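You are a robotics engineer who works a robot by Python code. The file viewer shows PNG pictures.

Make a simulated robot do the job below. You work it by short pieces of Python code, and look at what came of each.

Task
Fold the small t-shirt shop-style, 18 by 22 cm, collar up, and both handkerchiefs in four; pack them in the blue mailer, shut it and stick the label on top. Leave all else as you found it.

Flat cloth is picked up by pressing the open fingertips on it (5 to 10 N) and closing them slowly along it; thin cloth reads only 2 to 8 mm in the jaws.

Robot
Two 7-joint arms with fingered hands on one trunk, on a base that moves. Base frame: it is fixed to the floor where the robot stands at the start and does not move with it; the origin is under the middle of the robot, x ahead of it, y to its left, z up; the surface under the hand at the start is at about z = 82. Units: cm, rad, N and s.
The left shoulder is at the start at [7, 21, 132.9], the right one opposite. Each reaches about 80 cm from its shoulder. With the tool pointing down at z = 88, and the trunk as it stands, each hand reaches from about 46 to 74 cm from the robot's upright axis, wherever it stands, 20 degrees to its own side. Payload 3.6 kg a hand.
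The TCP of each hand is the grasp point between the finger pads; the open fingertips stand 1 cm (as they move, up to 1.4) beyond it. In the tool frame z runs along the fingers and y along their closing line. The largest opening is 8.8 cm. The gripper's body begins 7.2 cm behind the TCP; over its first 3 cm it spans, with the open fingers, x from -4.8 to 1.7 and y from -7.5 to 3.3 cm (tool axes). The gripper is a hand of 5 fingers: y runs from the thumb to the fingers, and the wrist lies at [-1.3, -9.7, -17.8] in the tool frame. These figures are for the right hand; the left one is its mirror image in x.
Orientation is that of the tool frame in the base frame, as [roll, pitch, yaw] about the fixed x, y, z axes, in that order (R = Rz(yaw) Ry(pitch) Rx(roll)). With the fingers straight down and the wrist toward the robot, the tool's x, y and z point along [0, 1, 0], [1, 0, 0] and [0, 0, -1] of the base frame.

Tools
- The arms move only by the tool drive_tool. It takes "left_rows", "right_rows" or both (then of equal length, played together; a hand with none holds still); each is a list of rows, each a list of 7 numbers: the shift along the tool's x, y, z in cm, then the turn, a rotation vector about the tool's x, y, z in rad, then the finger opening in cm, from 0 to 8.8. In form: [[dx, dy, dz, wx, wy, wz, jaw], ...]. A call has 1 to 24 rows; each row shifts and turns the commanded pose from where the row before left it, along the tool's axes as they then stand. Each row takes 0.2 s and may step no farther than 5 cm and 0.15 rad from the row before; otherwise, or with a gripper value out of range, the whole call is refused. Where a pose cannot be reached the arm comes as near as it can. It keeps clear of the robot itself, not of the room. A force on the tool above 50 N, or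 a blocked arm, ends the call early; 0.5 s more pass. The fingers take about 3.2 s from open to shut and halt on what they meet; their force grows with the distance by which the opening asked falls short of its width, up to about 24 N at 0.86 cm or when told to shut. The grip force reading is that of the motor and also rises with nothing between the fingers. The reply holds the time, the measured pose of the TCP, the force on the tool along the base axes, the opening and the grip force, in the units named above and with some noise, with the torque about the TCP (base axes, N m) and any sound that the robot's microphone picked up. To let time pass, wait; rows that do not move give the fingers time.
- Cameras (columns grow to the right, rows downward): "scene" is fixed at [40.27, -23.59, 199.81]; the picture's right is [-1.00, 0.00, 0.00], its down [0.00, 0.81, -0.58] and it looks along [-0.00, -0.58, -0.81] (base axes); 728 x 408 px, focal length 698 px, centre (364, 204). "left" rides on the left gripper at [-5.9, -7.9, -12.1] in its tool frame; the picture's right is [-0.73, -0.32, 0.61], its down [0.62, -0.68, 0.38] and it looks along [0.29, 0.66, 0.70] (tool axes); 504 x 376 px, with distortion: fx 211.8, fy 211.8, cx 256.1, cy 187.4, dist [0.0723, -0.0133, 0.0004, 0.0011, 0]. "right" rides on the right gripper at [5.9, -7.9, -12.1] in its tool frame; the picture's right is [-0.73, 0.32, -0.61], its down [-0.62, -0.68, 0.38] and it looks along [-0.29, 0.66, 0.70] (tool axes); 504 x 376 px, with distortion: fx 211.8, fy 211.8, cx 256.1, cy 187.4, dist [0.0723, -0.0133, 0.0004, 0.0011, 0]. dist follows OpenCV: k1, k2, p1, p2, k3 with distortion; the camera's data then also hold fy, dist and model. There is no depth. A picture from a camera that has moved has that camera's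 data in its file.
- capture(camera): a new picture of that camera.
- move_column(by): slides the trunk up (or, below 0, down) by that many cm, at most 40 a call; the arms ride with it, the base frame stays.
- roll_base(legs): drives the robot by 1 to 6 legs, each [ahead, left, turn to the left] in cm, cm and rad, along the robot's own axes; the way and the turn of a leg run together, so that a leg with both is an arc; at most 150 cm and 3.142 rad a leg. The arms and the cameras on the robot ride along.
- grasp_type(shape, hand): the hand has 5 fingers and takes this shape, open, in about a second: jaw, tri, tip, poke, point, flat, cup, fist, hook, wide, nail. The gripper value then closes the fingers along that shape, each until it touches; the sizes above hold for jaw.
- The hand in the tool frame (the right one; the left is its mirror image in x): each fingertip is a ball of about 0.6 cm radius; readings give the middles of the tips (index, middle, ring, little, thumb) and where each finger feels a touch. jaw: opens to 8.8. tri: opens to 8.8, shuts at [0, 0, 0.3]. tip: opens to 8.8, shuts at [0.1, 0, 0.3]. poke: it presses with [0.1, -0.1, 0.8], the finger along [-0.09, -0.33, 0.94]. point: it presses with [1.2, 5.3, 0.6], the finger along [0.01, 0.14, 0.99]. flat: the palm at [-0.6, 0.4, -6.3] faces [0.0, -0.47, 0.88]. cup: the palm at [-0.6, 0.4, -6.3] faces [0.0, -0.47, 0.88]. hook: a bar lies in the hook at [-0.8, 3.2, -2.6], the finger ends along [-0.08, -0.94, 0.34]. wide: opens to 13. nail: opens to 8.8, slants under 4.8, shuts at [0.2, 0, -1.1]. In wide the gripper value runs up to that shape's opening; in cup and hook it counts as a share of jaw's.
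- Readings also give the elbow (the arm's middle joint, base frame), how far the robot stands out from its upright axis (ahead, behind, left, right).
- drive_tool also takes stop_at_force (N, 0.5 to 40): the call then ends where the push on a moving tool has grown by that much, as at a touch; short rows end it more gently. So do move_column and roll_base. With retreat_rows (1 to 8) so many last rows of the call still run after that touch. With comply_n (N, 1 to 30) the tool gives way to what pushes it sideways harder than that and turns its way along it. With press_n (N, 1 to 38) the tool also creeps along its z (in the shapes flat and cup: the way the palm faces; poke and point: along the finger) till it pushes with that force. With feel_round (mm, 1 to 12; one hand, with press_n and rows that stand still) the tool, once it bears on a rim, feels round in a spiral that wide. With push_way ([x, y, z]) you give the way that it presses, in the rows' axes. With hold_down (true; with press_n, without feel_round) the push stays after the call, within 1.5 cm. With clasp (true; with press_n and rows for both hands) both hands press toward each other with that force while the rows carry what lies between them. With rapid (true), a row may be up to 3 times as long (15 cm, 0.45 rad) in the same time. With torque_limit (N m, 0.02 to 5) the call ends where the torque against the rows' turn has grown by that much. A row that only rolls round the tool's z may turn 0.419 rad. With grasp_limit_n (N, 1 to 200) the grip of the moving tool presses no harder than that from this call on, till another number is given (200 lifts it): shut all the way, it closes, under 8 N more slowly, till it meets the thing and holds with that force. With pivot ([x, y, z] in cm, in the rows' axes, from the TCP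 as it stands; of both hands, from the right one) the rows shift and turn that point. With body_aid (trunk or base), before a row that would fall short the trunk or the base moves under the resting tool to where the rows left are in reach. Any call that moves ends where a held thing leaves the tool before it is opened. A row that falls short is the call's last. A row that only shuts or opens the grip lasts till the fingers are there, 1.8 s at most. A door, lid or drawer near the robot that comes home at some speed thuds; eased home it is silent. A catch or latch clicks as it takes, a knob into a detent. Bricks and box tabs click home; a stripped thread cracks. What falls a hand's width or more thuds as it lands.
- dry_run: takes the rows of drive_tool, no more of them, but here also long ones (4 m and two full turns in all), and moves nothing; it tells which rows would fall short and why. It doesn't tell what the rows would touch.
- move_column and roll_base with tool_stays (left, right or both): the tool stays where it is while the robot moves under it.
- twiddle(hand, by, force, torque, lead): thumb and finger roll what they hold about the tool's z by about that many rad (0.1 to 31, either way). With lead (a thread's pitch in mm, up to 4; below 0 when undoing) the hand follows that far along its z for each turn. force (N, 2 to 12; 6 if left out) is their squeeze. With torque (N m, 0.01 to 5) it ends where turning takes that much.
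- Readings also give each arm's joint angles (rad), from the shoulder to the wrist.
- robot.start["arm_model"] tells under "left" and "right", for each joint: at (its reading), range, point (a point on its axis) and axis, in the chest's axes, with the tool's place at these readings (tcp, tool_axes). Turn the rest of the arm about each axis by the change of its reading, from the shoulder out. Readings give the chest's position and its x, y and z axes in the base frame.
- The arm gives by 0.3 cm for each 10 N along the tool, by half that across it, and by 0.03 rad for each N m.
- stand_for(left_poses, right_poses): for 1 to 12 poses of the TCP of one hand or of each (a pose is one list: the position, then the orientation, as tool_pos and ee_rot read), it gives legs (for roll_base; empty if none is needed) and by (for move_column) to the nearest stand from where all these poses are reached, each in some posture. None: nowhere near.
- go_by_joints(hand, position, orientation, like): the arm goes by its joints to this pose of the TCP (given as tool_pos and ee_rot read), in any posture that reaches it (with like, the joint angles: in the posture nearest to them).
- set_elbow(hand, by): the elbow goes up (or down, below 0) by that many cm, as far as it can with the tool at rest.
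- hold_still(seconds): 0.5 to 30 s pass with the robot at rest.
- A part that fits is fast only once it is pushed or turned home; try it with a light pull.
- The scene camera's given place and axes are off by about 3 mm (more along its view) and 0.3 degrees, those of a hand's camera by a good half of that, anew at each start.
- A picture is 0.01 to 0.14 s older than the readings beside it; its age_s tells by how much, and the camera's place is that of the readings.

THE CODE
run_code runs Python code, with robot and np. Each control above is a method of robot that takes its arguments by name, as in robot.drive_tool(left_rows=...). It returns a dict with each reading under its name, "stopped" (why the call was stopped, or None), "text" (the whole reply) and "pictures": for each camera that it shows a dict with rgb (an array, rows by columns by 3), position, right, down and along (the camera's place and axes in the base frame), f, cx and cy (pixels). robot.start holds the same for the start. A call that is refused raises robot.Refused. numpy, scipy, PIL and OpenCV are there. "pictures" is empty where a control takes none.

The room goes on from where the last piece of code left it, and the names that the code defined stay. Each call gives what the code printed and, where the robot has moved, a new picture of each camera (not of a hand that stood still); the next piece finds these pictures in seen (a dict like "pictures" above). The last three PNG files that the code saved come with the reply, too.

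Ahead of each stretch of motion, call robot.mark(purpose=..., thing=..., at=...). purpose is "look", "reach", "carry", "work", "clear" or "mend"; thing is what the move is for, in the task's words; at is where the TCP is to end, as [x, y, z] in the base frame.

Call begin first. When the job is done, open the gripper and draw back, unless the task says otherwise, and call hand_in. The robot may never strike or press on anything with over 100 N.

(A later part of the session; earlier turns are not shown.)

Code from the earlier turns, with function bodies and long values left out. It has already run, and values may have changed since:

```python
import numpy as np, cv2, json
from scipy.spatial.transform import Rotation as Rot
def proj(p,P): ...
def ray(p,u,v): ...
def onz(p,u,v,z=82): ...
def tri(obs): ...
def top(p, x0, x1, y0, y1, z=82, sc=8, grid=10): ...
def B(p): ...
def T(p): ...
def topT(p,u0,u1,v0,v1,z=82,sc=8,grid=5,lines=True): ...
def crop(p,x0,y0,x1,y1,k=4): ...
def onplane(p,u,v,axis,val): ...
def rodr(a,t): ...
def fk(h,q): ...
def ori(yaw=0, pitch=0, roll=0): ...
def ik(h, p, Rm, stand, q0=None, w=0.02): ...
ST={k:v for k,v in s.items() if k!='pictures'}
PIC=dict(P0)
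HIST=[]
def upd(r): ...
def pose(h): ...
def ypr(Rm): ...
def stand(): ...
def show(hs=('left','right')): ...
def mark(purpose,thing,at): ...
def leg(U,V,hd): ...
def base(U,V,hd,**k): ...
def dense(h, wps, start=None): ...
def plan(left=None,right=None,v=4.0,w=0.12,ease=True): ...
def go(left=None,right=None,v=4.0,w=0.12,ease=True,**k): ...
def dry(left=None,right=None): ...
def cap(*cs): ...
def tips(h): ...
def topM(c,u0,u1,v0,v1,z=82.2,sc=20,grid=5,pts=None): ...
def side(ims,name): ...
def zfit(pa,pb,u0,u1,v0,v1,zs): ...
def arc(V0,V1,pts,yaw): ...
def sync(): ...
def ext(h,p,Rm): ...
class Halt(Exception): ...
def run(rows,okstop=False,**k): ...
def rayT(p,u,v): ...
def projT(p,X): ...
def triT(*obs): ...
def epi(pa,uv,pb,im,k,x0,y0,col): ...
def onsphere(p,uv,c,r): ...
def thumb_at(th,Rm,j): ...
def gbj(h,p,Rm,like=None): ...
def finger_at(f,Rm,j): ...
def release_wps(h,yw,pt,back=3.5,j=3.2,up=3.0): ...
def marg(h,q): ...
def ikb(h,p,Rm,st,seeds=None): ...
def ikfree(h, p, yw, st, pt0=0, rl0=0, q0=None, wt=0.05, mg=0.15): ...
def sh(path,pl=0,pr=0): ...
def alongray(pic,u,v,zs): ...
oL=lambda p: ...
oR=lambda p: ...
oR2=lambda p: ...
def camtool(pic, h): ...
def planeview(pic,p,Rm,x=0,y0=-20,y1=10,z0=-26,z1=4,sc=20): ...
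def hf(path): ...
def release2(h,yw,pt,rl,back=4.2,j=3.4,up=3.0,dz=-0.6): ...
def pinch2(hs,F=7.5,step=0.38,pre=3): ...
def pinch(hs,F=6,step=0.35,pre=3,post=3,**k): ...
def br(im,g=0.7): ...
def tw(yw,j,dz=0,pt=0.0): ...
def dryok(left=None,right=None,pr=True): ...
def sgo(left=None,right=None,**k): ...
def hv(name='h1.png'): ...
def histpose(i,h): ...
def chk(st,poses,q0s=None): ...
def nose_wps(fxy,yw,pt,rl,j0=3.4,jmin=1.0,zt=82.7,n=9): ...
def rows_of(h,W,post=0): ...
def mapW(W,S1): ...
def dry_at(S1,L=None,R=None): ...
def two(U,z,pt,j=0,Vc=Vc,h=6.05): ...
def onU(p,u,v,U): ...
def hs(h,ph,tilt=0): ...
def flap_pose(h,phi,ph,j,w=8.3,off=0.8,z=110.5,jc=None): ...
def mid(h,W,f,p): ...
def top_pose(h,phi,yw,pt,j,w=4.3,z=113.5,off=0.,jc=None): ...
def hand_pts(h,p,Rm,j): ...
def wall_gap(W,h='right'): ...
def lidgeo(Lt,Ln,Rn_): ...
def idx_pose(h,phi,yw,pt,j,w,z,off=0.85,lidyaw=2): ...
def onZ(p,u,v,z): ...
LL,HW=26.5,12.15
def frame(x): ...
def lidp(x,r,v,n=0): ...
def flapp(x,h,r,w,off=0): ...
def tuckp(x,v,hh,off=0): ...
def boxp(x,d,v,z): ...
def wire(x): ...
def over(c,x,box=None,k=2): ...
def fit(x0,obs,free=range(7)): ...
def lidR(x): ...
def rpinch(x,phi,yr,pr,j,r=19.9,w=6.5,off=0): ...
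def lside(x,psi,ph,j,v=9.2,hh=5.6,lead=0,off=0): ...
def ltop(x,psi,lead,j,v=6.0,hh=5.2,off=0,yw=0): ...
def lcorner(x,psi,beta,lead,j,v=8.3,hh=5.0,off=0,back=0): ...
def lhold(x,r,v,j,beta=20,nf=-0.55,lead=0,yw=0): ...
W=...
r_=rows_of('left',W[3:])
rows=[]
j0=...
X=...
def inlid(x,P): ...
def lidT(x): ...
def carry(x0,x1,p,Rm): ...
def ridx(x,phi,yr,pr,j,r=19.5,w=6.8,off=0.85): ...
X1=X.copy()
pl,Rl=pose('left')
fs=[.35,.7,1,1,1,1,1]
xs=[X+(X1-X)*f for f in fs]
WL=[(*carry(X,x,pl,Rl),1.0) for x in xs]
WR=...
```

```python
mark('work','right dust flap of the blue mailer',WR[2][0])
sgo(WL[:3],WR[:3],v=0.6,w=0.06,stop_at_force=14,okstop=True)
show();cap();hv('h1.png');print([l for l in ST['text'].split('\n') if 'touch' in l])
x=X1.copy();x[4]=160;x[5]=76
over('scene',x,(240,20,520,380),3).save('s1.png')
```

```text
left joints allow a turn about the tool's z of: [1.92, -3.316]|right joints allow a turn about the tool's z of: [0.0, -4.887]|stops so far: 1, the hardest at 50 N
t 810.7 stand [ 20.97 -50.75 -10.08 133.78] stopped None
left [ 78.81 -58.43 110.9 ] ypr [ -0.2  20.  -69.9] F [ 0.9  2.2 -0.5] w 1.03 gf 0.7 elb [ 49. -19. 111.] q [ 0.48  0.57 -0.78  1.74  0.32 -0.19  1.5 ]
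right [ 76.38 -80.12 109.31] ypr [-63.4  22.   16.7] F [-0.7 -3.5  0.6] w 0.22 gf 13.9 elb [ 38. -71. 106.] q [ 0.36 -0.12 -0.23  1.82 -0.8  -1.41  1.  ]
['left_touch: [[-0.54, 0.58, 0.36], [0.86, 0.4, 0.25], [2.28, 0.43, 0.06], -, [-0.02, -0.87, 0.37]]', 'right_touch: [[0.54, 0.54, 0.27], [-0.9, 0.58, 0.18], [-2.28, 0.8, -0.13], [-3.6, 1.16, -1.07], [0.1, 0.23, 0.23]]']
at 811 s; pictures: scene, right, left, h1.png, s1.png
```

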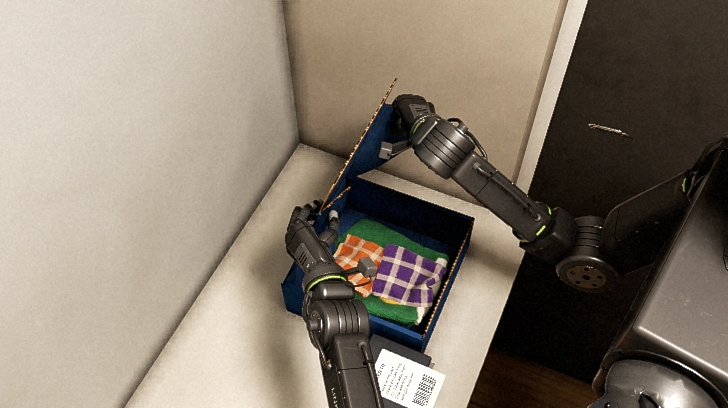

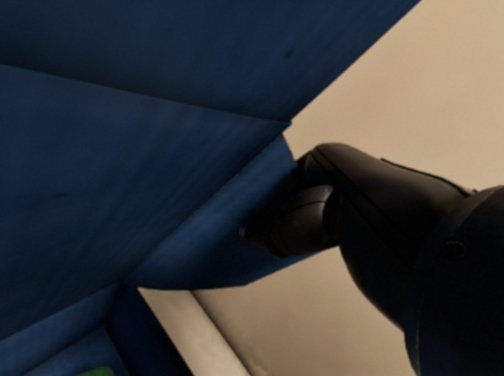

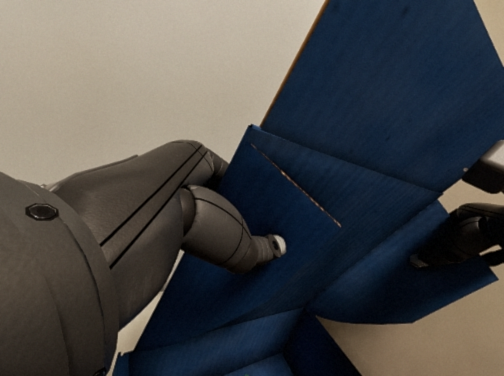

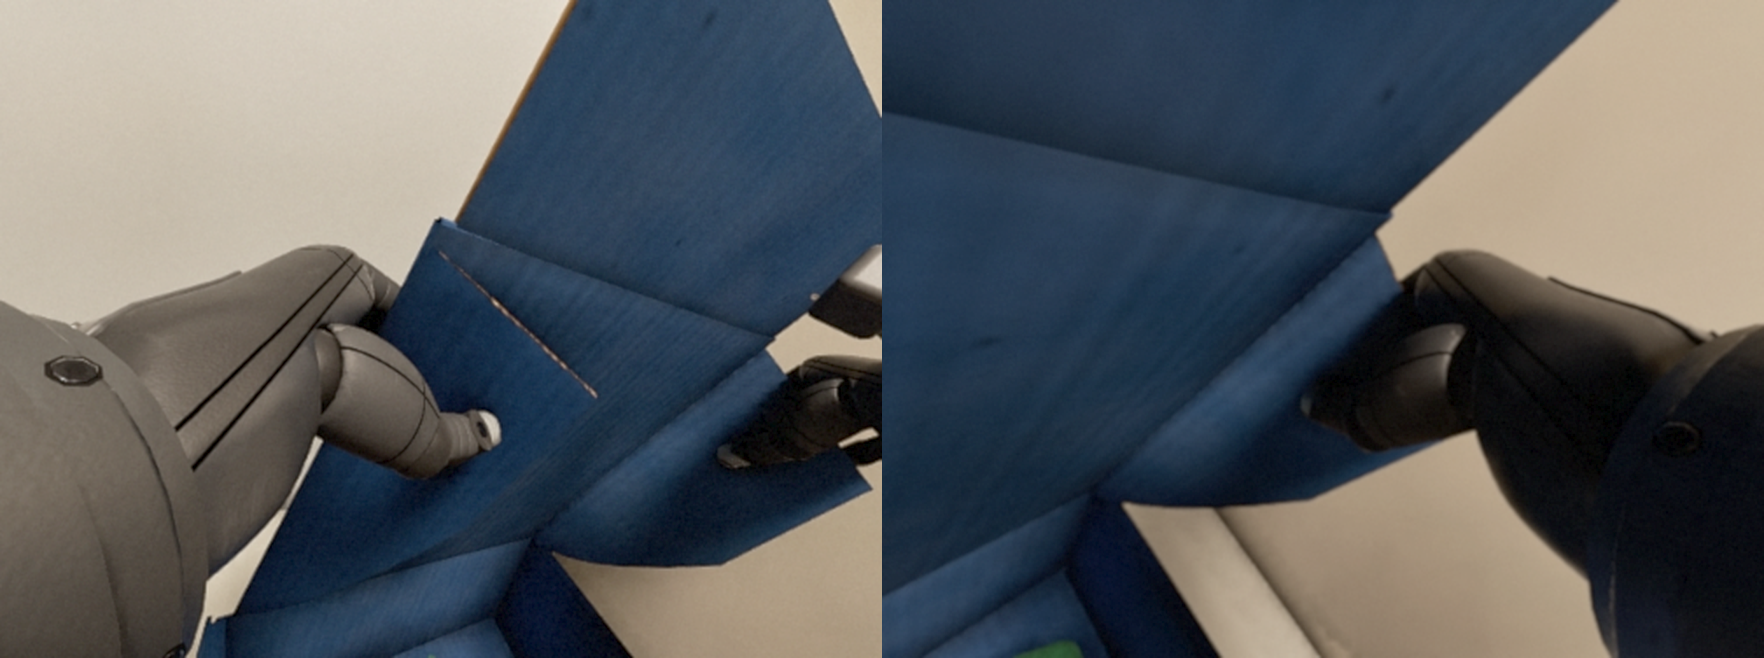

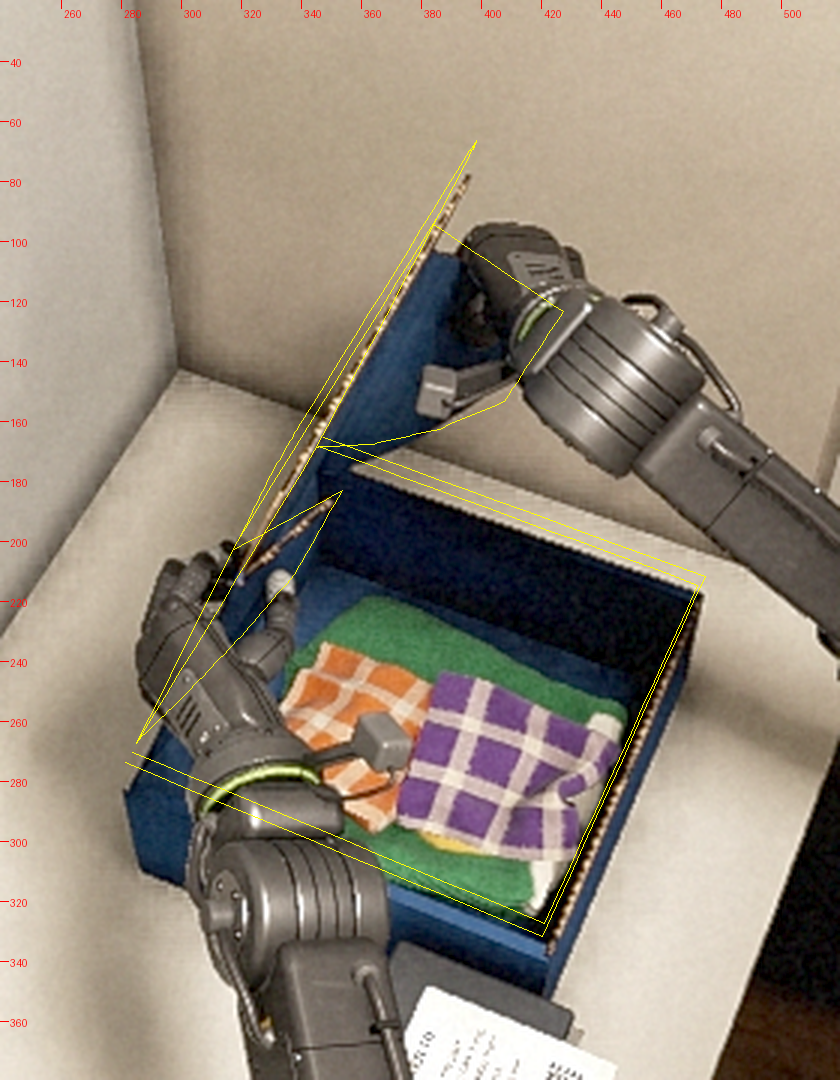

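```python
L,Rr,S=PIC['left'],PIC['right'],PIC['scene']
X=fit(x,[('scene',350,186.5,lambda x:flapp(x,'left',22.1,9)),('left',340.5,226.5,lambda x:flapp(x,'left',22.1,9)),('left',250,124.5,lambda x:lidp(x,LL,HW)),('left',443,192,lambda x:lidp(x,LL,-HW)),('right',291,123,lambda x:lidp(x,LL,-HW)),('right',122,282,lambda x:lidp(x,0,-HW)),('right',245,284.5,lambda x:flapp(x,'right',12,9)),('left',413,322,lambda x:flapp(x,'right',12,9)),('left',498,278,lambda x:flapp(x,'right',22.1,9)),('left',303,307,lambda x:lidp(x,0,-HW)),('scene',280.5,283,lambda x:boxp(x,0,13.5,92.2)),('scene',474,217,lambda x:boxp(x,26.5,-13.5,92.2)),('scene',422,340,lambda x:boxp(x,26.5,13.5,92.2))],range(6))
print(inlid(X,tips('left')));print(inlid(X,tips('right')),inlid(X,pose('right')[0]),ypr(lidR(X).T@pose('right')[1]))
side([topM('scene',50,95,-92,-36,z=92.2,sc=15,pts=[]),topM(HIST[-2]['scene'],50,95,-62,-36,z=92.2,sc=15,pts=[])],'c.png')
```

```text
[ 85.4 -66.3   0.1  71.9 166.2  56.8   0. ] [0.03 0.24 0.28 0.14 0.59 0.55 0.11 0.1  0.24 0.2  0.34 0.41 0.07]
[[20.08  7.32 -0.4 ]
 [18.71  7.86 -0.49]
 [17.47  8.54 -0.57]
 [16.78 10.03 -0.45]
 [19.47  7.55  2.03]]
[[ 18.71 -14.24   2.3 ]
 [ 18.83 -15.2    3.54]
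 [ 19.27 -16.23   4.6 ]
 [ 20.23 -16.73   5.72]
 [ 18.78 -13.69   3.2 ]] [ 18.92 -13.84   3.28] [-58.38  13.14   0.11]
at 811 s; pictures: c.png
```

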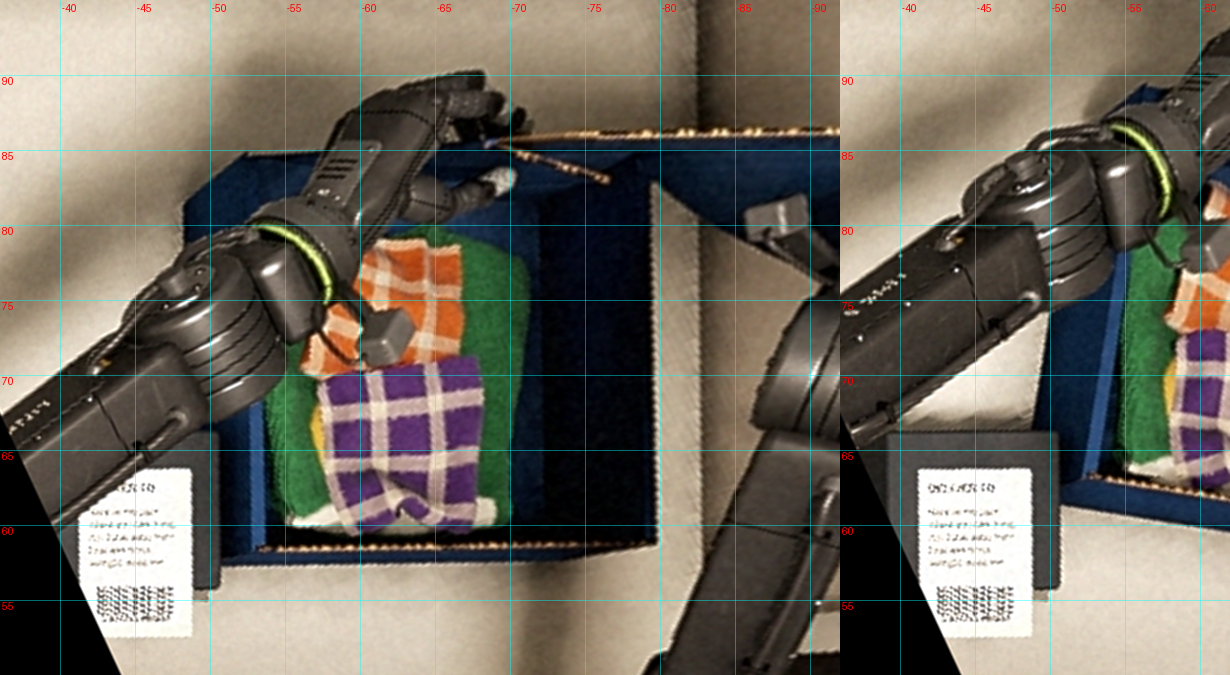

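```python
X1=X.copy();X1[1]=-67.6
pl,Rl=pose('left');pl=pl+Rl[:,1]*0.35
mark('work','right dust flap of the blue mailer',flapp(X1,'right',19,3.4))
run({'left_rows':rows_of('left',[(pl,Rl,0)],post=1)},grasp_limit_n=16)
show(('left',))
xs=[X+(X1-X)*f for f in(.5,1)]
WL=[(*carry(X,x,pl,Rl),0) for x in xs]
WR=[rpinch(xs[0],76,-59,13,0,r=18.9,w=3.65,off=-.4),rpinch(xs[1],97,-59,13,0,r=18.9,w=3.65,off=-.4)]
print(inlid(X,rpinch(X,56.8,-59,13,0,r=18.9,w=3.65,off=-.4)[0]))
sgo(WL,WR,v=0.35,w=0.06,stop_at_force=14,okstop=True)
show();cap();hv('h1.png');print([l for l in ST['text'].split('\n') if 'touch' in l])
x=X1.copy();x[4]=175;x[5]=97
side([over('left',x).resize((882,658)),over('scene',x,(240,40,520,370),2)],'s1.png')
```

```text
left joints allow a turn about the tool's z of: [1.92, -3.316]|stops so far: 1, the hardest at 50 N
t 811.7 stand [ 20.97 -50.75 -10.08 133.78] stopped None
left [ 79.14 -58.47 110.96] ypr [ -0.1  20.  -70. ] F [ 0.4  1.7 -1.4] w 0.75 gf 15.8 elb [ 49. -19. 111.] q [ 0.5   0.57 -0.79  1.73  0.33 -0.18  1.5 ]
[ 18.9  -13.81   3.27]
left joints allow a turn about the tool's z of: [1.92, -3.316]|right joints allow a turn about the tool's z of: [0.0, -5.061]|stops so far: 1, the hardest at 50 N|stopped in row 5 (left hand): the force on the tool changed by as much as was asked; the commanded pose now lies on the row's line, as far along as the tool got
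STOP stopped in row 5 (left hand): the force on the tool changed by as much as was asked; the commanded pose now lies on the row's line, as far along as the tool got
t 813.3 stand [ 20.97 -50.75 -10.08 133.81] stopped stopped in row 5 (left hand): the force on the tool changed by as much as was asked; the commanded pose now lies on the row's line, as far along as the tool got
left [ 79.17 -58.87 110.99] ypr [ -0.3  20.  -69.9] F [-0.9  3.6 -2.5] w 0.77 gf 15.9 elb [ 49. -19. 111.] q [ 0.52  0.57 -0.81  1.72  0.26 -0.18  1.57]
right [ 75.98 -79.74 109.24] ypr [-64.2  21.2  16.7] F [ 0.4 -2.9  2.5] w 0.29 gf 14.3 elb [ 38. -70. 106.] q [ 0.35 -0.15 -0.22  1.83 -0.82 -1.42  0.99]
['left_touch: [[-0.44, 0.27, 0.18], [1.01, 0.29, 0.23], [2.27, 0.21, 0.0], [3.58, 0.21, -0.97], [0.0, -0.72, 0.16]]', 'right_touch: [[0.47, 0.62, 0.38], [-0.91, 0.48, 0.11], -, -, [0.16, 0.22, 0.24]]']
at 814 s; pictures: scene, right, left, h1.png, s1.png
```

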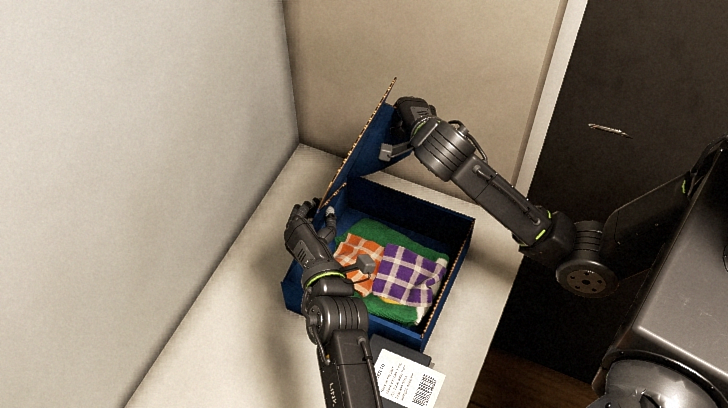

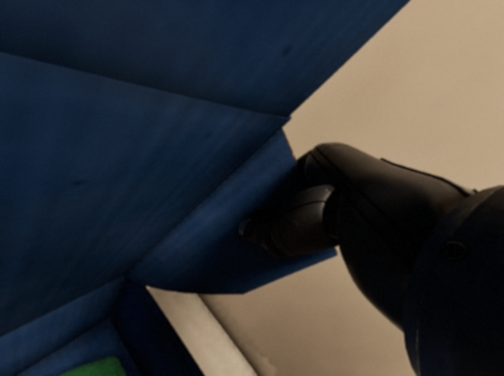

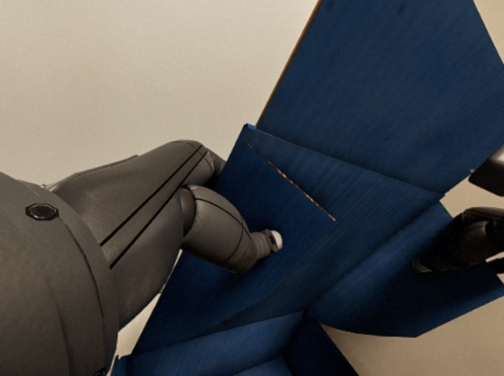

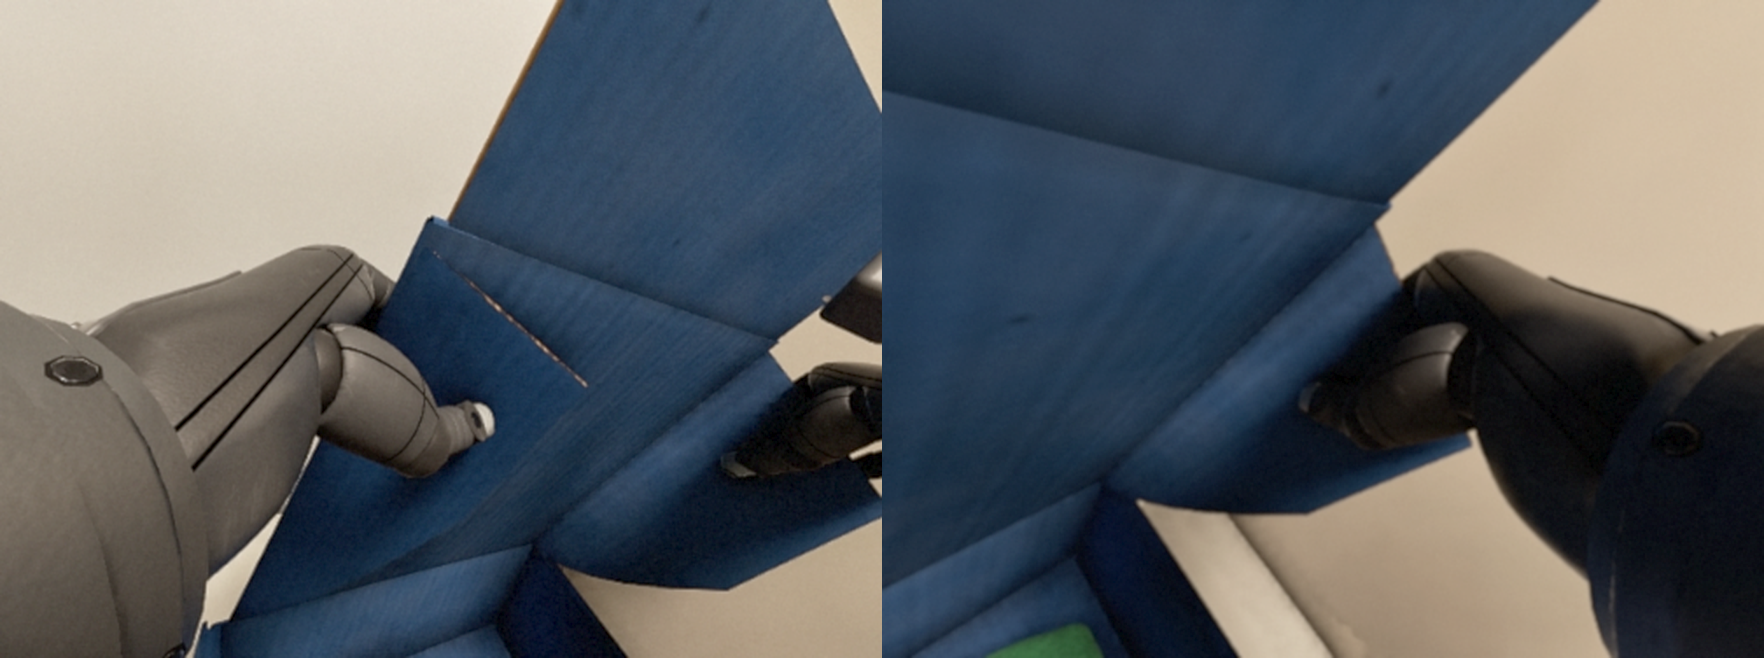

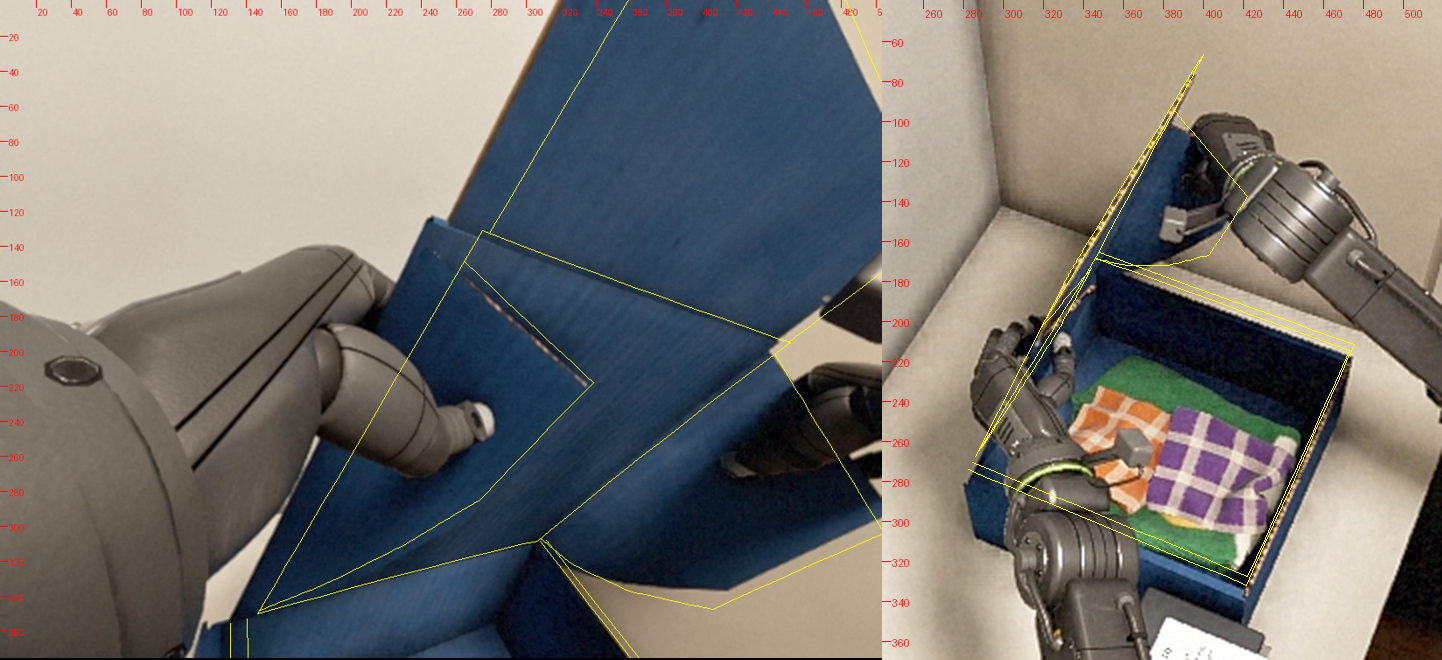

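```python
L,Rr,S=PIC['left'],PIC['right'],PIC['scene']
X=fit(X,[('left',335,220,lambda x:flapp(x,'left',22.1,9)),('left',245.5,123.5,lambda x:lidp(x,LL,HW)),('left',444.5,194.5,lambda x:lidp(x,LL,-HW)),('right',290.5,117.5,lambda x:lidp(x,LL,-HW)),('right',126,277,lambda x:lidp(x,0,-HW)),('right',244,293,lambda x:flapp(x,'right',12,9)),('right',336,256,lambda x:flapp(x,'right',22.1,9)),('left',416,337,lambda x:flapp(x,'right',12,9)),('left',303,311,lambda x:lidp(x,0,-HW)),('scene',280.5,282,lambda x:boxp(x,0,13.5,92.2)),('scene',474,217,lambda x:boxp(x,26.5,-13.5,92.2)),('scene',422,340,lambda x:boxp(x,26.5,13.5,92.2))],range(6))
X[5]=round(X[5])
WR=[ridx(X,61,-57,13,2.0,r=18.9,w=4.0),ridx(X,60,-54,14,3,r=19.5,w=6.6),ridx(X,85,-49,15,3.2),ridx(X,106,-44,16,3.2)]
print(wall_gap(WR))
mark('work','right dust flap of the blue mailer',WR[-1][0])
sgo(None,WR,v=[.5,1,1,1],w=0.08,stop_at_force=12,okstop=True)
show();cap();hv('h1.png');print([l for l in ST['text'].split('\n') if 'touch' in l])
x=X.copy();x[5]=106
side([over('left',x).resize((882,658)),over('scene',x,(240,40,520,370),2)],'s1.png')
```

```text
[ 85.3 -66.4  -0.3  72.  171.8  67.3   0. ] [0.25 0.32 0.24 0.51 0.58 0.15 0.03 0.17 0.17 0.31 0.53 0.11]
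[4.8 4.5 7.5 8.6]
right joints allow a turn about the tool's z of: [0.175, -5.411]|stops so far: 1, the hardest at 50 N
t 817.9 stand [ 20.97 -50.75 -10.08 133.86] stopped None
left [ 79.13 -58.88 111.02] ypr [ -0.3  20.  -70. ] F [ 0.3  1.8 -0.6] w 0.79 gf 15.9 elb [ 49. -19. 111.] q [ 0.52  0.57 -0.81  1.72  0.26 -0.18  1.57]
right [ 70.98 -76.31 107.69] ypr [-49.5  28.9  14. ] F [-0.4 -2.2  0.4] w 3.21 gf 0.0 elb [ 31. -73. 104.] q [ 0.12  0.02 -0.39  2.07 -0.76 -1.32  0.96]
['left_touch: [[-0.54, 0.41, 0.18], [0.9, 0.26, 0.18], [2.28, 0.28, -0.02], [3.6, 0.25, -1.11], [0.07, -0.68, 0.18]]', 'right_touch: [[1.3, 2.86, -3.67], -, -, -, -]']
at 818 s; pictures: scene, right, h1.png, s1.png
```

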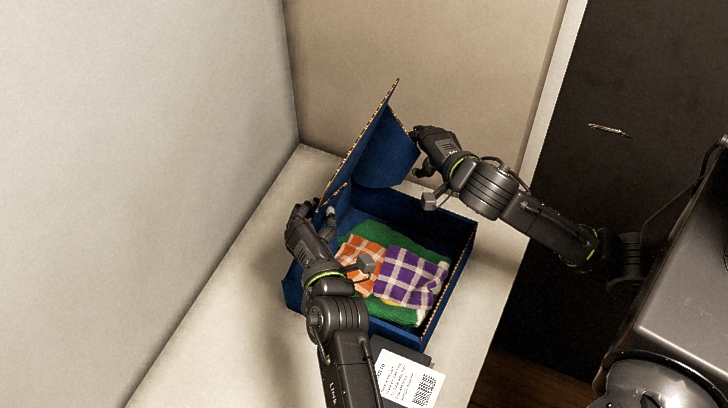

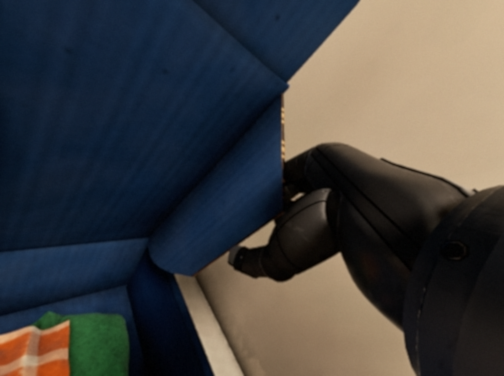

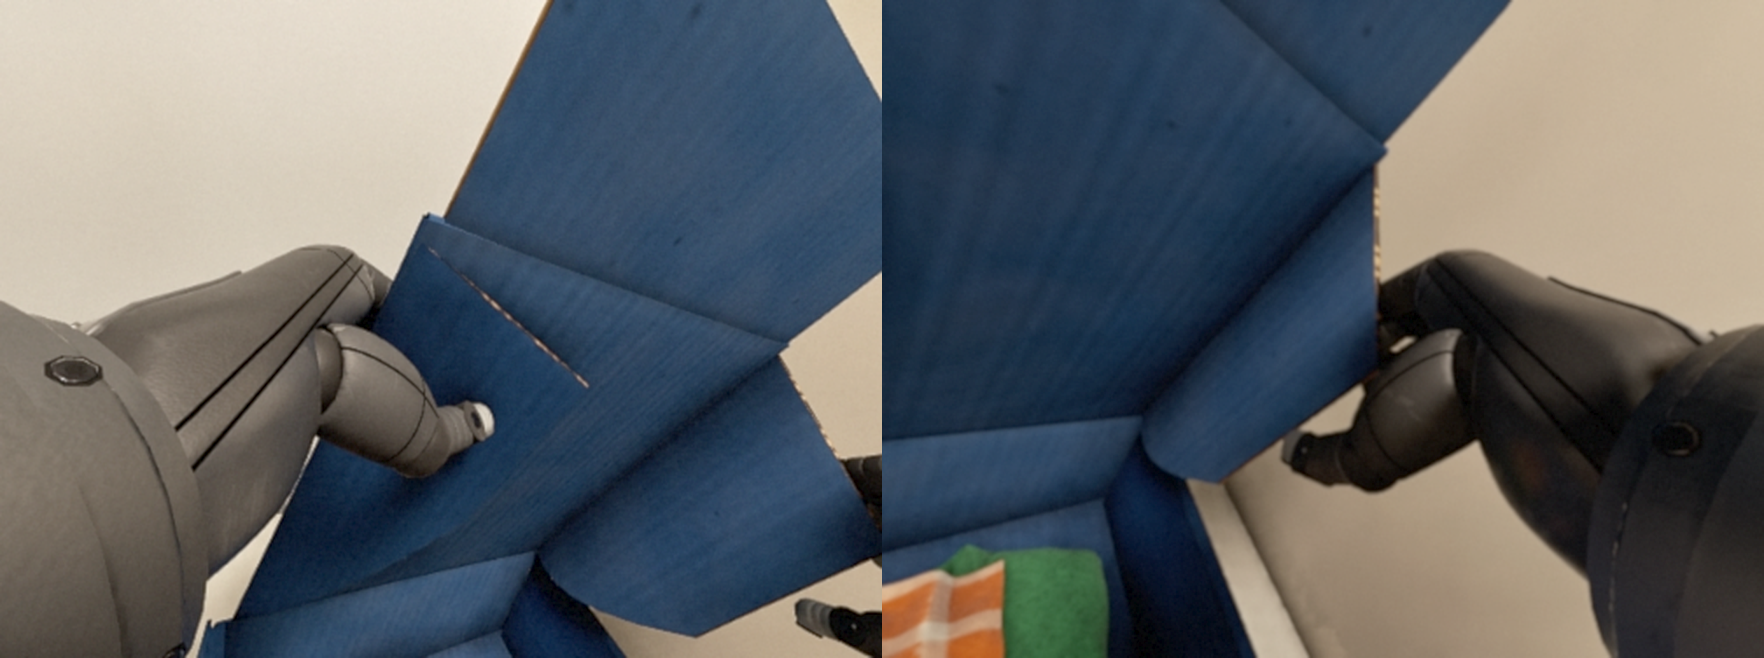

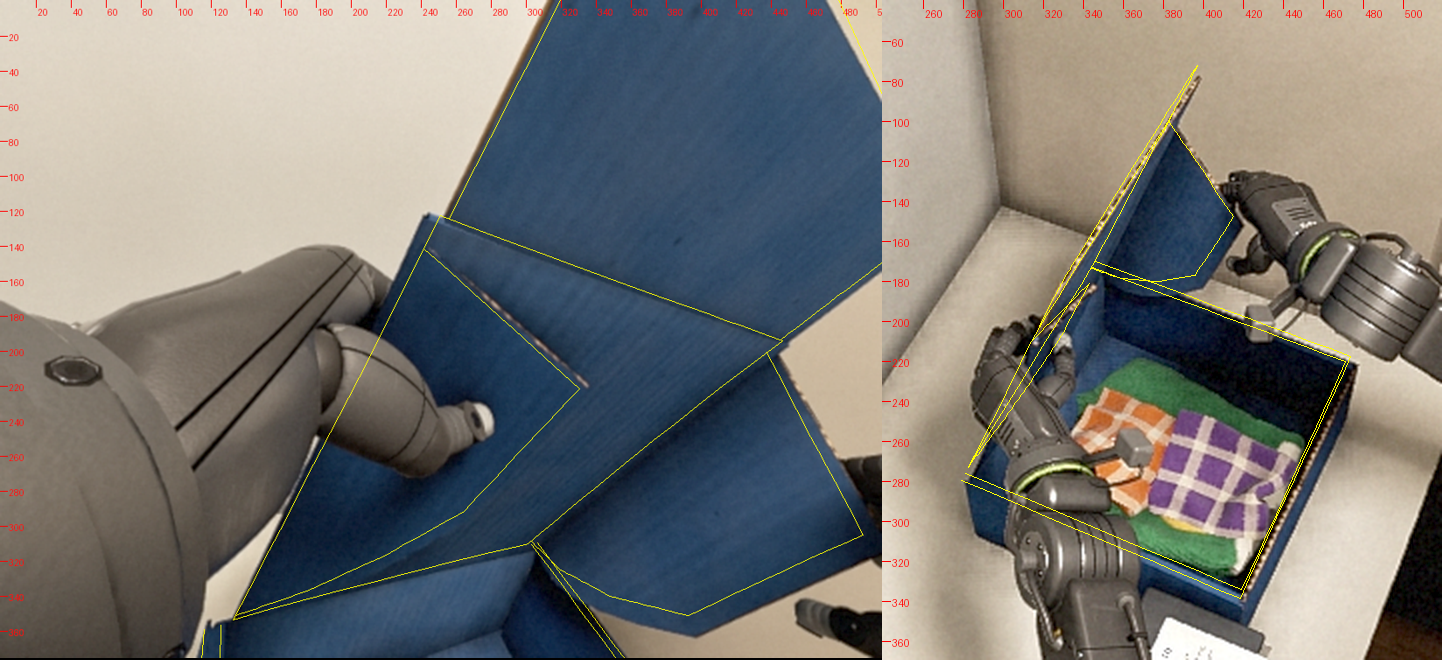

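```python
X[2]=-1.5;X[0]-=0.2
WR=[ridx(X,124,-39,18,3.2,w=7.0),ridx(X,142,-35,21,3.2,w=7.2),ridx(X,160,-33,23,3.2,w=7.2)]
mark('work','right dust flap of the blue mailer',WR[-1][0])
sgo(None,WR,v=1.0,w=0.08,stop_at_force=10,okstop=True)
show();cap();hv('h1.png');print([l for l in ST['text'].split('\n') if 'touch' in l])
x=X.copy();x[5]=160
side([over('left',x).resize((882,658)),over('scene',x,(240,40,520,370),2)],'s1.png')
```

```text
right joints allow a turn about the tool's z of: [0.175, -5.236]|stops so far: 1, the hardest at 50 N
t 821.7 stand [ 20.97 -50.75 -10.08 133.8 ] stopped None
left [ 79.13 -58.85 111.12] ypr [ -0.2  20.1 -70. ] F [2.  1.2 3. ] w 0.86 gf 16.5 elb [ 49. -19. 111.] q [ 0.52  0.57 -0.81  1.72  0.26 -0.18  1.57]
right [ 74.06 -70.92 108.74] ypr [-40.6  37.4  12.1] F [-1.9 -0.6 -1.3] w 3.15 gf 0.1 elb [ 32. -73. 104.] q [ 0.17  0.01 -0.52  1.97 -0.88 -1.2   1.  ]
['left_touch: [[-0.45, 0.58, 0.27], [0.92, 0.39, 0.09], [2.38, 0.29, 0.04], [3.54, 0.22, -0.92], [0.04, -0.67, 0.11]]', 'right_touch: [[1.18, 3.05, -0.73], -, -, -, -]']
at 822 s; pictures: scene, right, h1.png, s1.png
```

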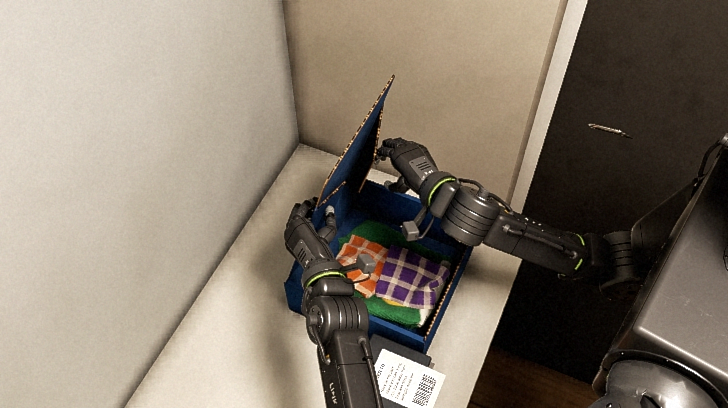

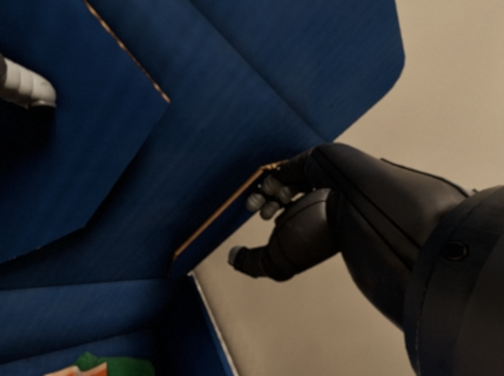

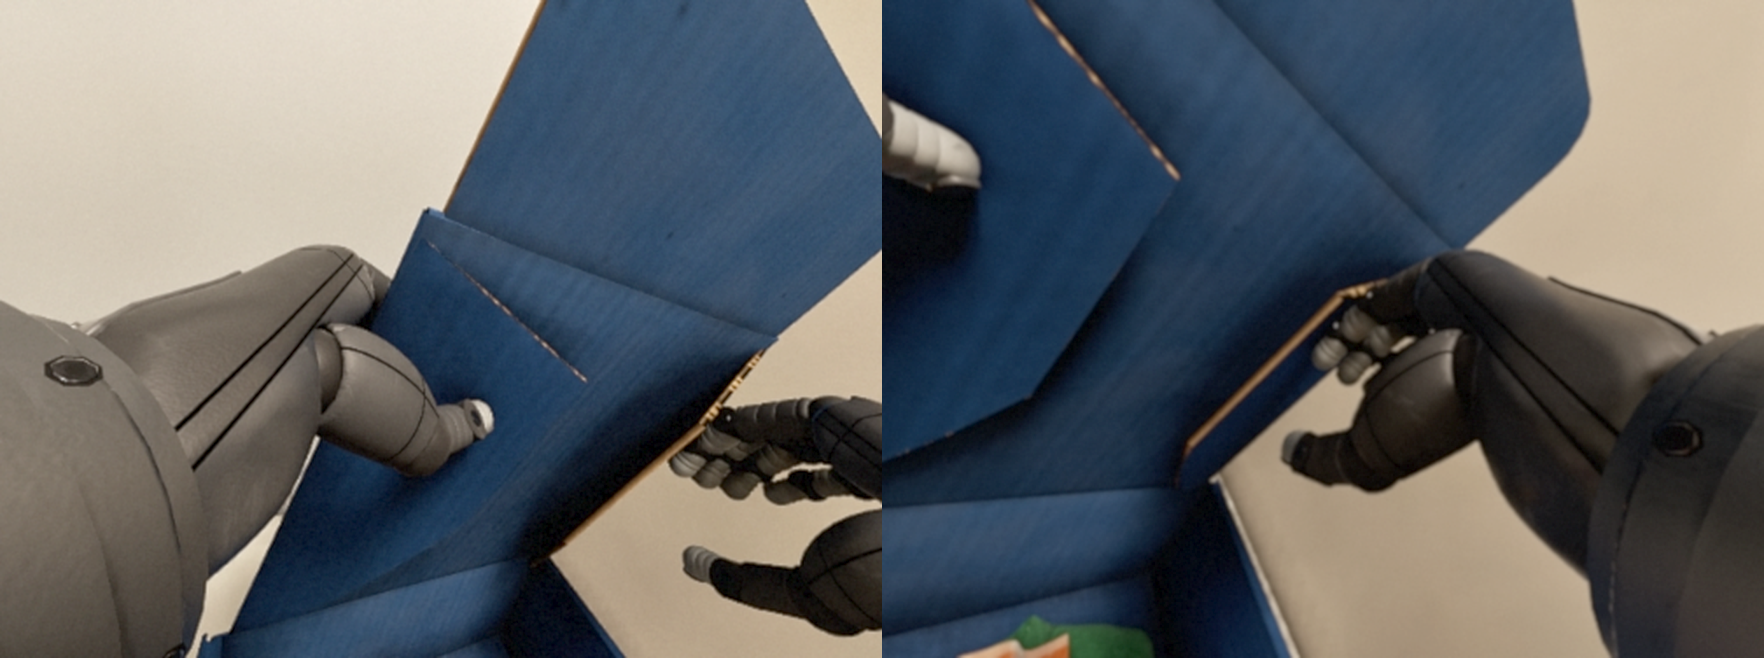

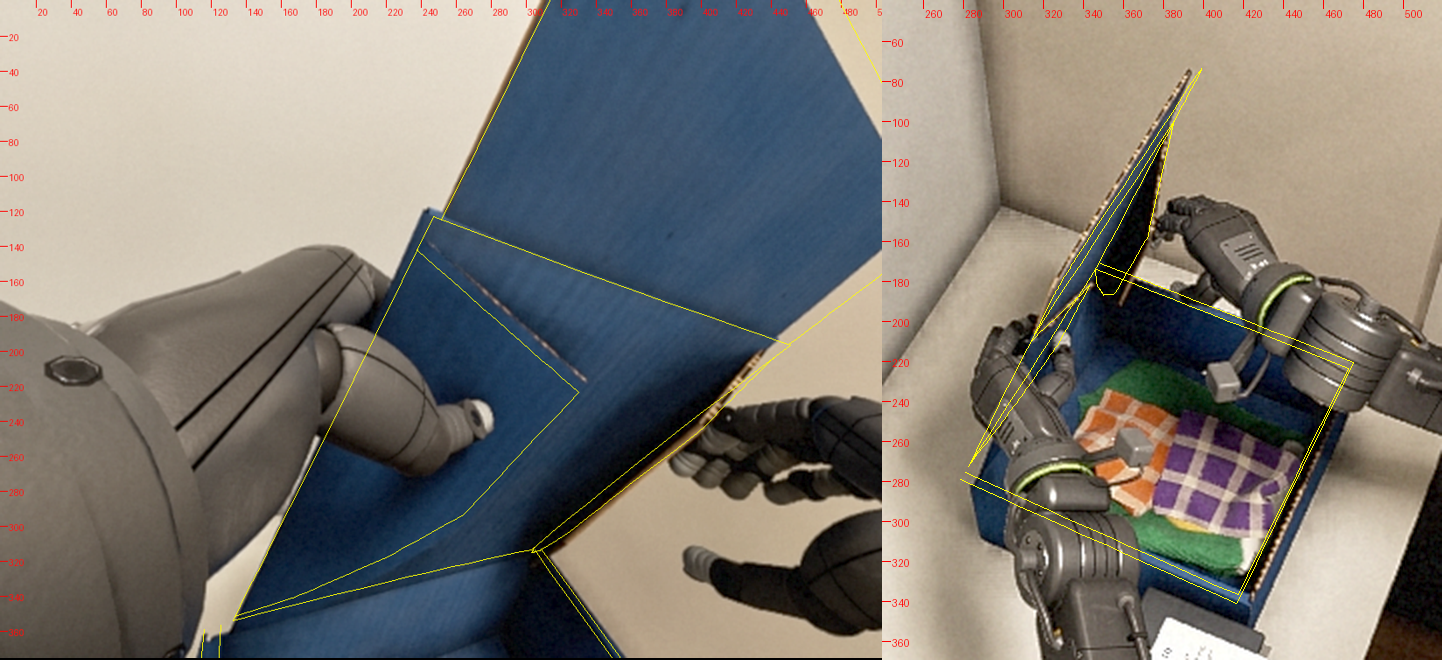

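```python
X[:4]=[85.2,-66.5,0,72.5]
def tthumb(x,psi,pt,j,v=0,hh=6.3,off=.85,yw=0):
    x=np.array(x,float);x[6]=psi;Rm=Rot.from_euler('z',x[2],degrees=True).as_matrix()@ori(yw,pt,0)
    return (tuckp(x,v,hh,off)-Rm@np.array([0,-j/2-.6,.2]),Rm,j)
def withx(x,**k):
    x=np.array(x,float)
    for n,v in k.items(): x[['U','V','yaw','al','L','R','psi'].index(n)]=v
    return x
pl,Rl=pose('left')
for st in([21,-50.75,-10,133.8],[21,-50.75,-10,140],[11,-50,-10,140],[11,-50,-10,133.8]):
    print(st)
    chk(st,{'right':[tthumb(withx(X,al=al),ps,pt,j)[:2] for al,ps,pt,j in((72,0,42,3),(72,55,38,5),(72,112,30,7),(60,0,48,3),(55,110,25,7),(32,107,22,6.5),(16,105,32,6.5),(3,92,35,6.5))],'left':[carry(X,withx(X,al=al),pl,Rl) for al in(72,55,32)]})
```

```text
[21, -50.75, -10, 133.8]
r [ 77. -66. 125.] e 0.0 q [ 0.58  0.12 -0.45  2.12 -0.08 -1.28  0.39] mg 0.14 6 elb [ 42. -78. 110.] wr [ 58. -68. 132.]
r [ 74. -66. 122.] e 0.0 q [ 0.46  0.13 -0.45  2.24 -0.1  -1.35  0.37] mg 0.06 6 elb [ 39. -78. 108.] wr [ 55. -68. 130.]
r [ 75. -66. 116.] e 0.0 q [ 0.44  0.14 -0.46  2.11 -0.06 -1.33  0.38] mg 0.09 6 elb [ 39. -78. 107.] wr [ 58. -68. 127.]
r [ 71. -66. 123.] e 0.0 q [ 0.28  0.12 -0.44  2.37 -0.22 -1.15  0.33] mg 0.15 4 elb [ 35. -77. 105.] wr [ 51. -68. 128.]
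r [ 69. -66. 111.] e 0.0 q [ 0.21  0.14 -0.44  2.25 -0.11 -1.35  0.33] mg 0.07 6 elb [ 33. -77. 105.] wr [ 53. -68. 123.]
r [ 64. -66. 102.] e 0.0 q [-0.12  0.15 -0.42  2.26 -0.2  -1.09  0.3 ] mg 0.25 4 elb [ 22. -76. 103.] wr [ 48. -68. 115.]
r [ 62. -66.  96.] e 0.0 q [-0.32  0.21 -0.43  2.09 -0.48 -0.59  0.56] mg 0.42 4 elb [ 16. -76. 104.] wr [ 44. -68. 106.]
r [ 61. -66.  90.] e 0.0 q [-0.32  0.29 -0.52  1.88 -0.95 -0.44  1.12] mg 0.63 4 elb [ 16. -79. 105.] wr [ 43. -68.  99.]
l [ 79. -59. 111.] e 0.0 q [ 0.27  0.17 -0.29  1.7   1.02 -0.51  0.35] mg 0.57 2 elb [ 43. -29. 105.] wr [ 68. -42. 112.]
l [ 74. -59. 108.] e 0.0 q [ 0.05  0.04 -0.19  1.73  1.55 -0.49 -0.56] mg 0.44 2 elb [ 36. -31. 103.] wr [ 63. -42. 106.]
l [ 68. -59. 103.] e 0.0 q [-0.05  0.01 -0.18  1.5   2.31 -0.78 -1.7 ] mg 0.41 2 elb [ 33. -32. 103.] wr [ 59. -42.  97.]
[21, -50.75, -10, 140]
r [ 77. -66. 125.] e 0.0 q [ 0.41  0.11 -0.44  2.08 -0.16 -1.09  0.38] mg 0.33 6 elb [ 38. -77. 113.] wr [ 58. -68. 132.]
r [ 74. -66. 122.] e 0.0 q [ 0.28  0.12 -0.44  2.19 -0.17 -1.14  0.35] mg 0.27 6 elb [ 35. -77. 111.] wr [ 55. -68. 130.]
r [ 75. -66. 116.] e 0.0 q [ 0.29  0.12 -0.45  2.03 -0.13 -1.12  0.36] mg 0.29 6 elb [ 35. -77. 111.] wr [ 58. -68. 127.]
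r [ 71. -66. 123.] e 0.0 q [ 0.11  0.14 -0.44  2.29 -0.29 -0.91  0.38] mg 0.22 4 elb [ 29. -77. 110.] wr [ 51. -68. 128.]
r [ 69. -66. 111.] e 0.0 q [ 0.07  0.13 -0.43  2.15 -0.16 -1.12  0.33] mg 0.29 6 elb [ 29. -76. 110.] wr [ 53. -68. 123.]
r [ 64. -66. 102.] e 0.0 q [-0.19  0.16 -0.41  2.09 -0.25 -0.87  0.36] mg 0.42 4 elb [ 20. -76. 110.] wr [ 48. -68. 115.]
r [ 62. -66.  96.] e 0.0 q [-0.29  0.24 -0.48  1.87 -0.75 -0.45  0.9 ] mg 0.64 4 elb [ 17. -77. 110.] wr [ 44. -68. 106.]
r [ 61. -66.  90.] e 0.0 q [-0.2   0.34 -0.66  1.62 -1.36 -0.48  1.66] mg 0.74 2 elb [ 19. -80. 111.] wr [ 43. -68.  99.]
l [ 79. -59. 111.] e 0.0 q [ 0.47  0.5  -0.83  1.53  0.53  0.    1.21] mg 0.9 2 elb [ 48. -21. 116.] wr [ 68. -42. 112.]
l [ 74. -59. 108.] e 0.0 q [ 0.21  0.38 -0.66  1.52  0.04  0.27  1.25] mg 0.79 2 elb [ 41. -23. 112.] wr [ 63. -42. 106.]
l [ 68. -59. 103.] e 0.01 q [ 0.14  0.26 -0.65  1.2  -0.01  0.84  0.86] mg 0.58 6 elb [ 39. -26. 111.] wr [ 59. -42.  97.]
[11, -50, -10, 140]
r [ 77. -66. 125.] e 0.0 q [ 0.66  0.08 -0.45  1.65 -0.1  -0.89  0.41] mg 0.48 2 elb [ 34. -76. 117.] wr [ 58. -68. 132.]
r [ 74. -66. 122.] e 0.0 q [ 0.54  0.1  -0.45  1.78 -0.09 -0.98  0.39] mg 0.43 6 elb [ 32. -77. 115.] wr [ 55. -68. 130.]
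r [ 75. -66. 116.] e 0.0 q [ 0.56  0.08 -0.46  1.61 -0.05 -0.96  0.38] mg 0.45 6 elb [ 32. -76. 115.] wr [ 58. -68. 127.]
r [ 71. -66. 123.] e 0.0 q [ 0.39  0.12 -0.44  1.92 -0.23 -0.81  0.45] mg 0.52 2 elb [ 27. -77. 113.] wr [ 51. -68. 128.]
r [ 69. -66. 111.] e 0.0 q [ 0.37  0.11 -0.45  1.76 -0.07 -1.02  0.36] mg 0.39 6 elb [ 27. -76. 113.] wr [ 53. -68. 123.]
r [ 64. -66. 102.] e 0.0 q [ 0.13  0.12 -0.43  1.77 -0.15 -0.85  0.37] mg 0.52 2 elb [ 20. -75. 110.] wr [ 48. -68. 115.]
r [ 62. -66.  96.] e 0.0 q [ 0.01  0.16 -0.47  1.59 -0.55 -0.44  0.77] mg 0.56 2 elb [ 16. -76. 110.] wr [ 44. -68. 106.]
r [ 61. -66.  90.] e 0.0 q [ 0.08  0.25 -0.68  1.35 -1.21 -0.41  1.61] mg 0.65 2 elb [ 18. -78. 110.] wr [ 43. -68.  99.]
l [ 79. -59. 111.] e 0.0 q [ 0.79  0.34 -0.97  0.98 -0.06  0.25  1.93] mg 0.75 2 elb [ 45. -26. 120.] wr [ 68. -42. 112.]
l [ 74. -59. 108.] e 0.01 q [ 0.54  0.28 -0.74  1.05 -0.03  0.45  1.43] mg 0.68 2 elb [ 40. -27. 115.] wr [ 63. -42. 106.]
l [ 68. -59. 103.] e 0.01 q [ 0.5   0.11 -0.67  0.63 -0.04  1.04  0.97] mg 0.37 6 elb [ 38. -32. 114.] wr [ 59. -42.  97.]
[11, -50, -10, 133.8]
r [ 77. -66. 125.] e 0.0 q [ 0.79  0.09 -0.46  1.68 -0.03 -1.04  0.41] mg 0.37 6 elb [ 37. -77. 114.] wr [ 58. -68. 132.]
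r [ 74. -66. 122.] e 0.0 q [ 0.68  0.12 -0.46  1.83 -0.03 -1.14  0.4 ] mg 0.27 6 elb [ 35. -78. 112.] wr [ 55. -68. 130.]
r [ 75. -66. 116.] e 0.0 q [ 0.68  0.1  -0.47  1.67  0.01 -1.12  0.39] mg 0.29 6 elb [ 35. -77. 112.] wr [ 58. -68. 127.]
r [ 71. -66. 123.] e 0.0 q [ 0.52  0.12 -0.43  1.98 -0.15 -0.99  0.4 ] mg 0.43 6 elb [ 31. -77. 109.] wr [ 51. -68. 128.]
r [ 69. -66. 111.] e 0.0 q [ 0.49  0.13 -0.46  1.86 -0.01 -1.2   0.38] mg 0.21 6 elb [ 30. -77. 108.] wr [ 53. -68. 123.]
r [ 64. -66. 102.] e 0.0 q [ 0.2   0.13 -0.43  1.92 -0.1  -1.06  0.34] mg 0.36 6 elb [ 22. -76. 104.] wr [ 48. -68. 115.]
r [ 62. -66.  96.] e 0.0 q [ 0.    0.15 -0.43  1.81 -0.34 -0.61  0.51] mg 0.56 2 elb [ 16. -76. 103.] wr [ 44. -68. 106.]
r [ 61. -66.  90.] e 0.0 q [-0.02  0.2  -0.5   1.63 -0.71 -0.41  0.94] mg 0.6 2 elb [ 15. -77. 103.] wr [ 43. -68.  99.]
l [ 79. -59. 111.] e 0.0 q [ 0.58  0.07 -0.22  1.19  1.35 -0.54 -0.06] mg 0.48 2 elb [ 41. -32. 110.] wr [ 68. -42. 112.]
l [ 74. -59. 108.] e 0.0 q [ 0.38 -0.   -0.13  1.3   1.74 -0.56 -0.77] mg 0.4 2 elb [ 35. -33. 106.] wr [ 63. -42. 106.]
l [ 68. -59. 103.] e 0.0 q [ 0.29 -0.02 -0.14  1.08  2.35 -0.87 -1.74] mg 0.39 2 elb [ 33. -33. 105.] wr [ 59. -42.  97.]
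at 822 s; pictures: none, as the robot has not moved
```

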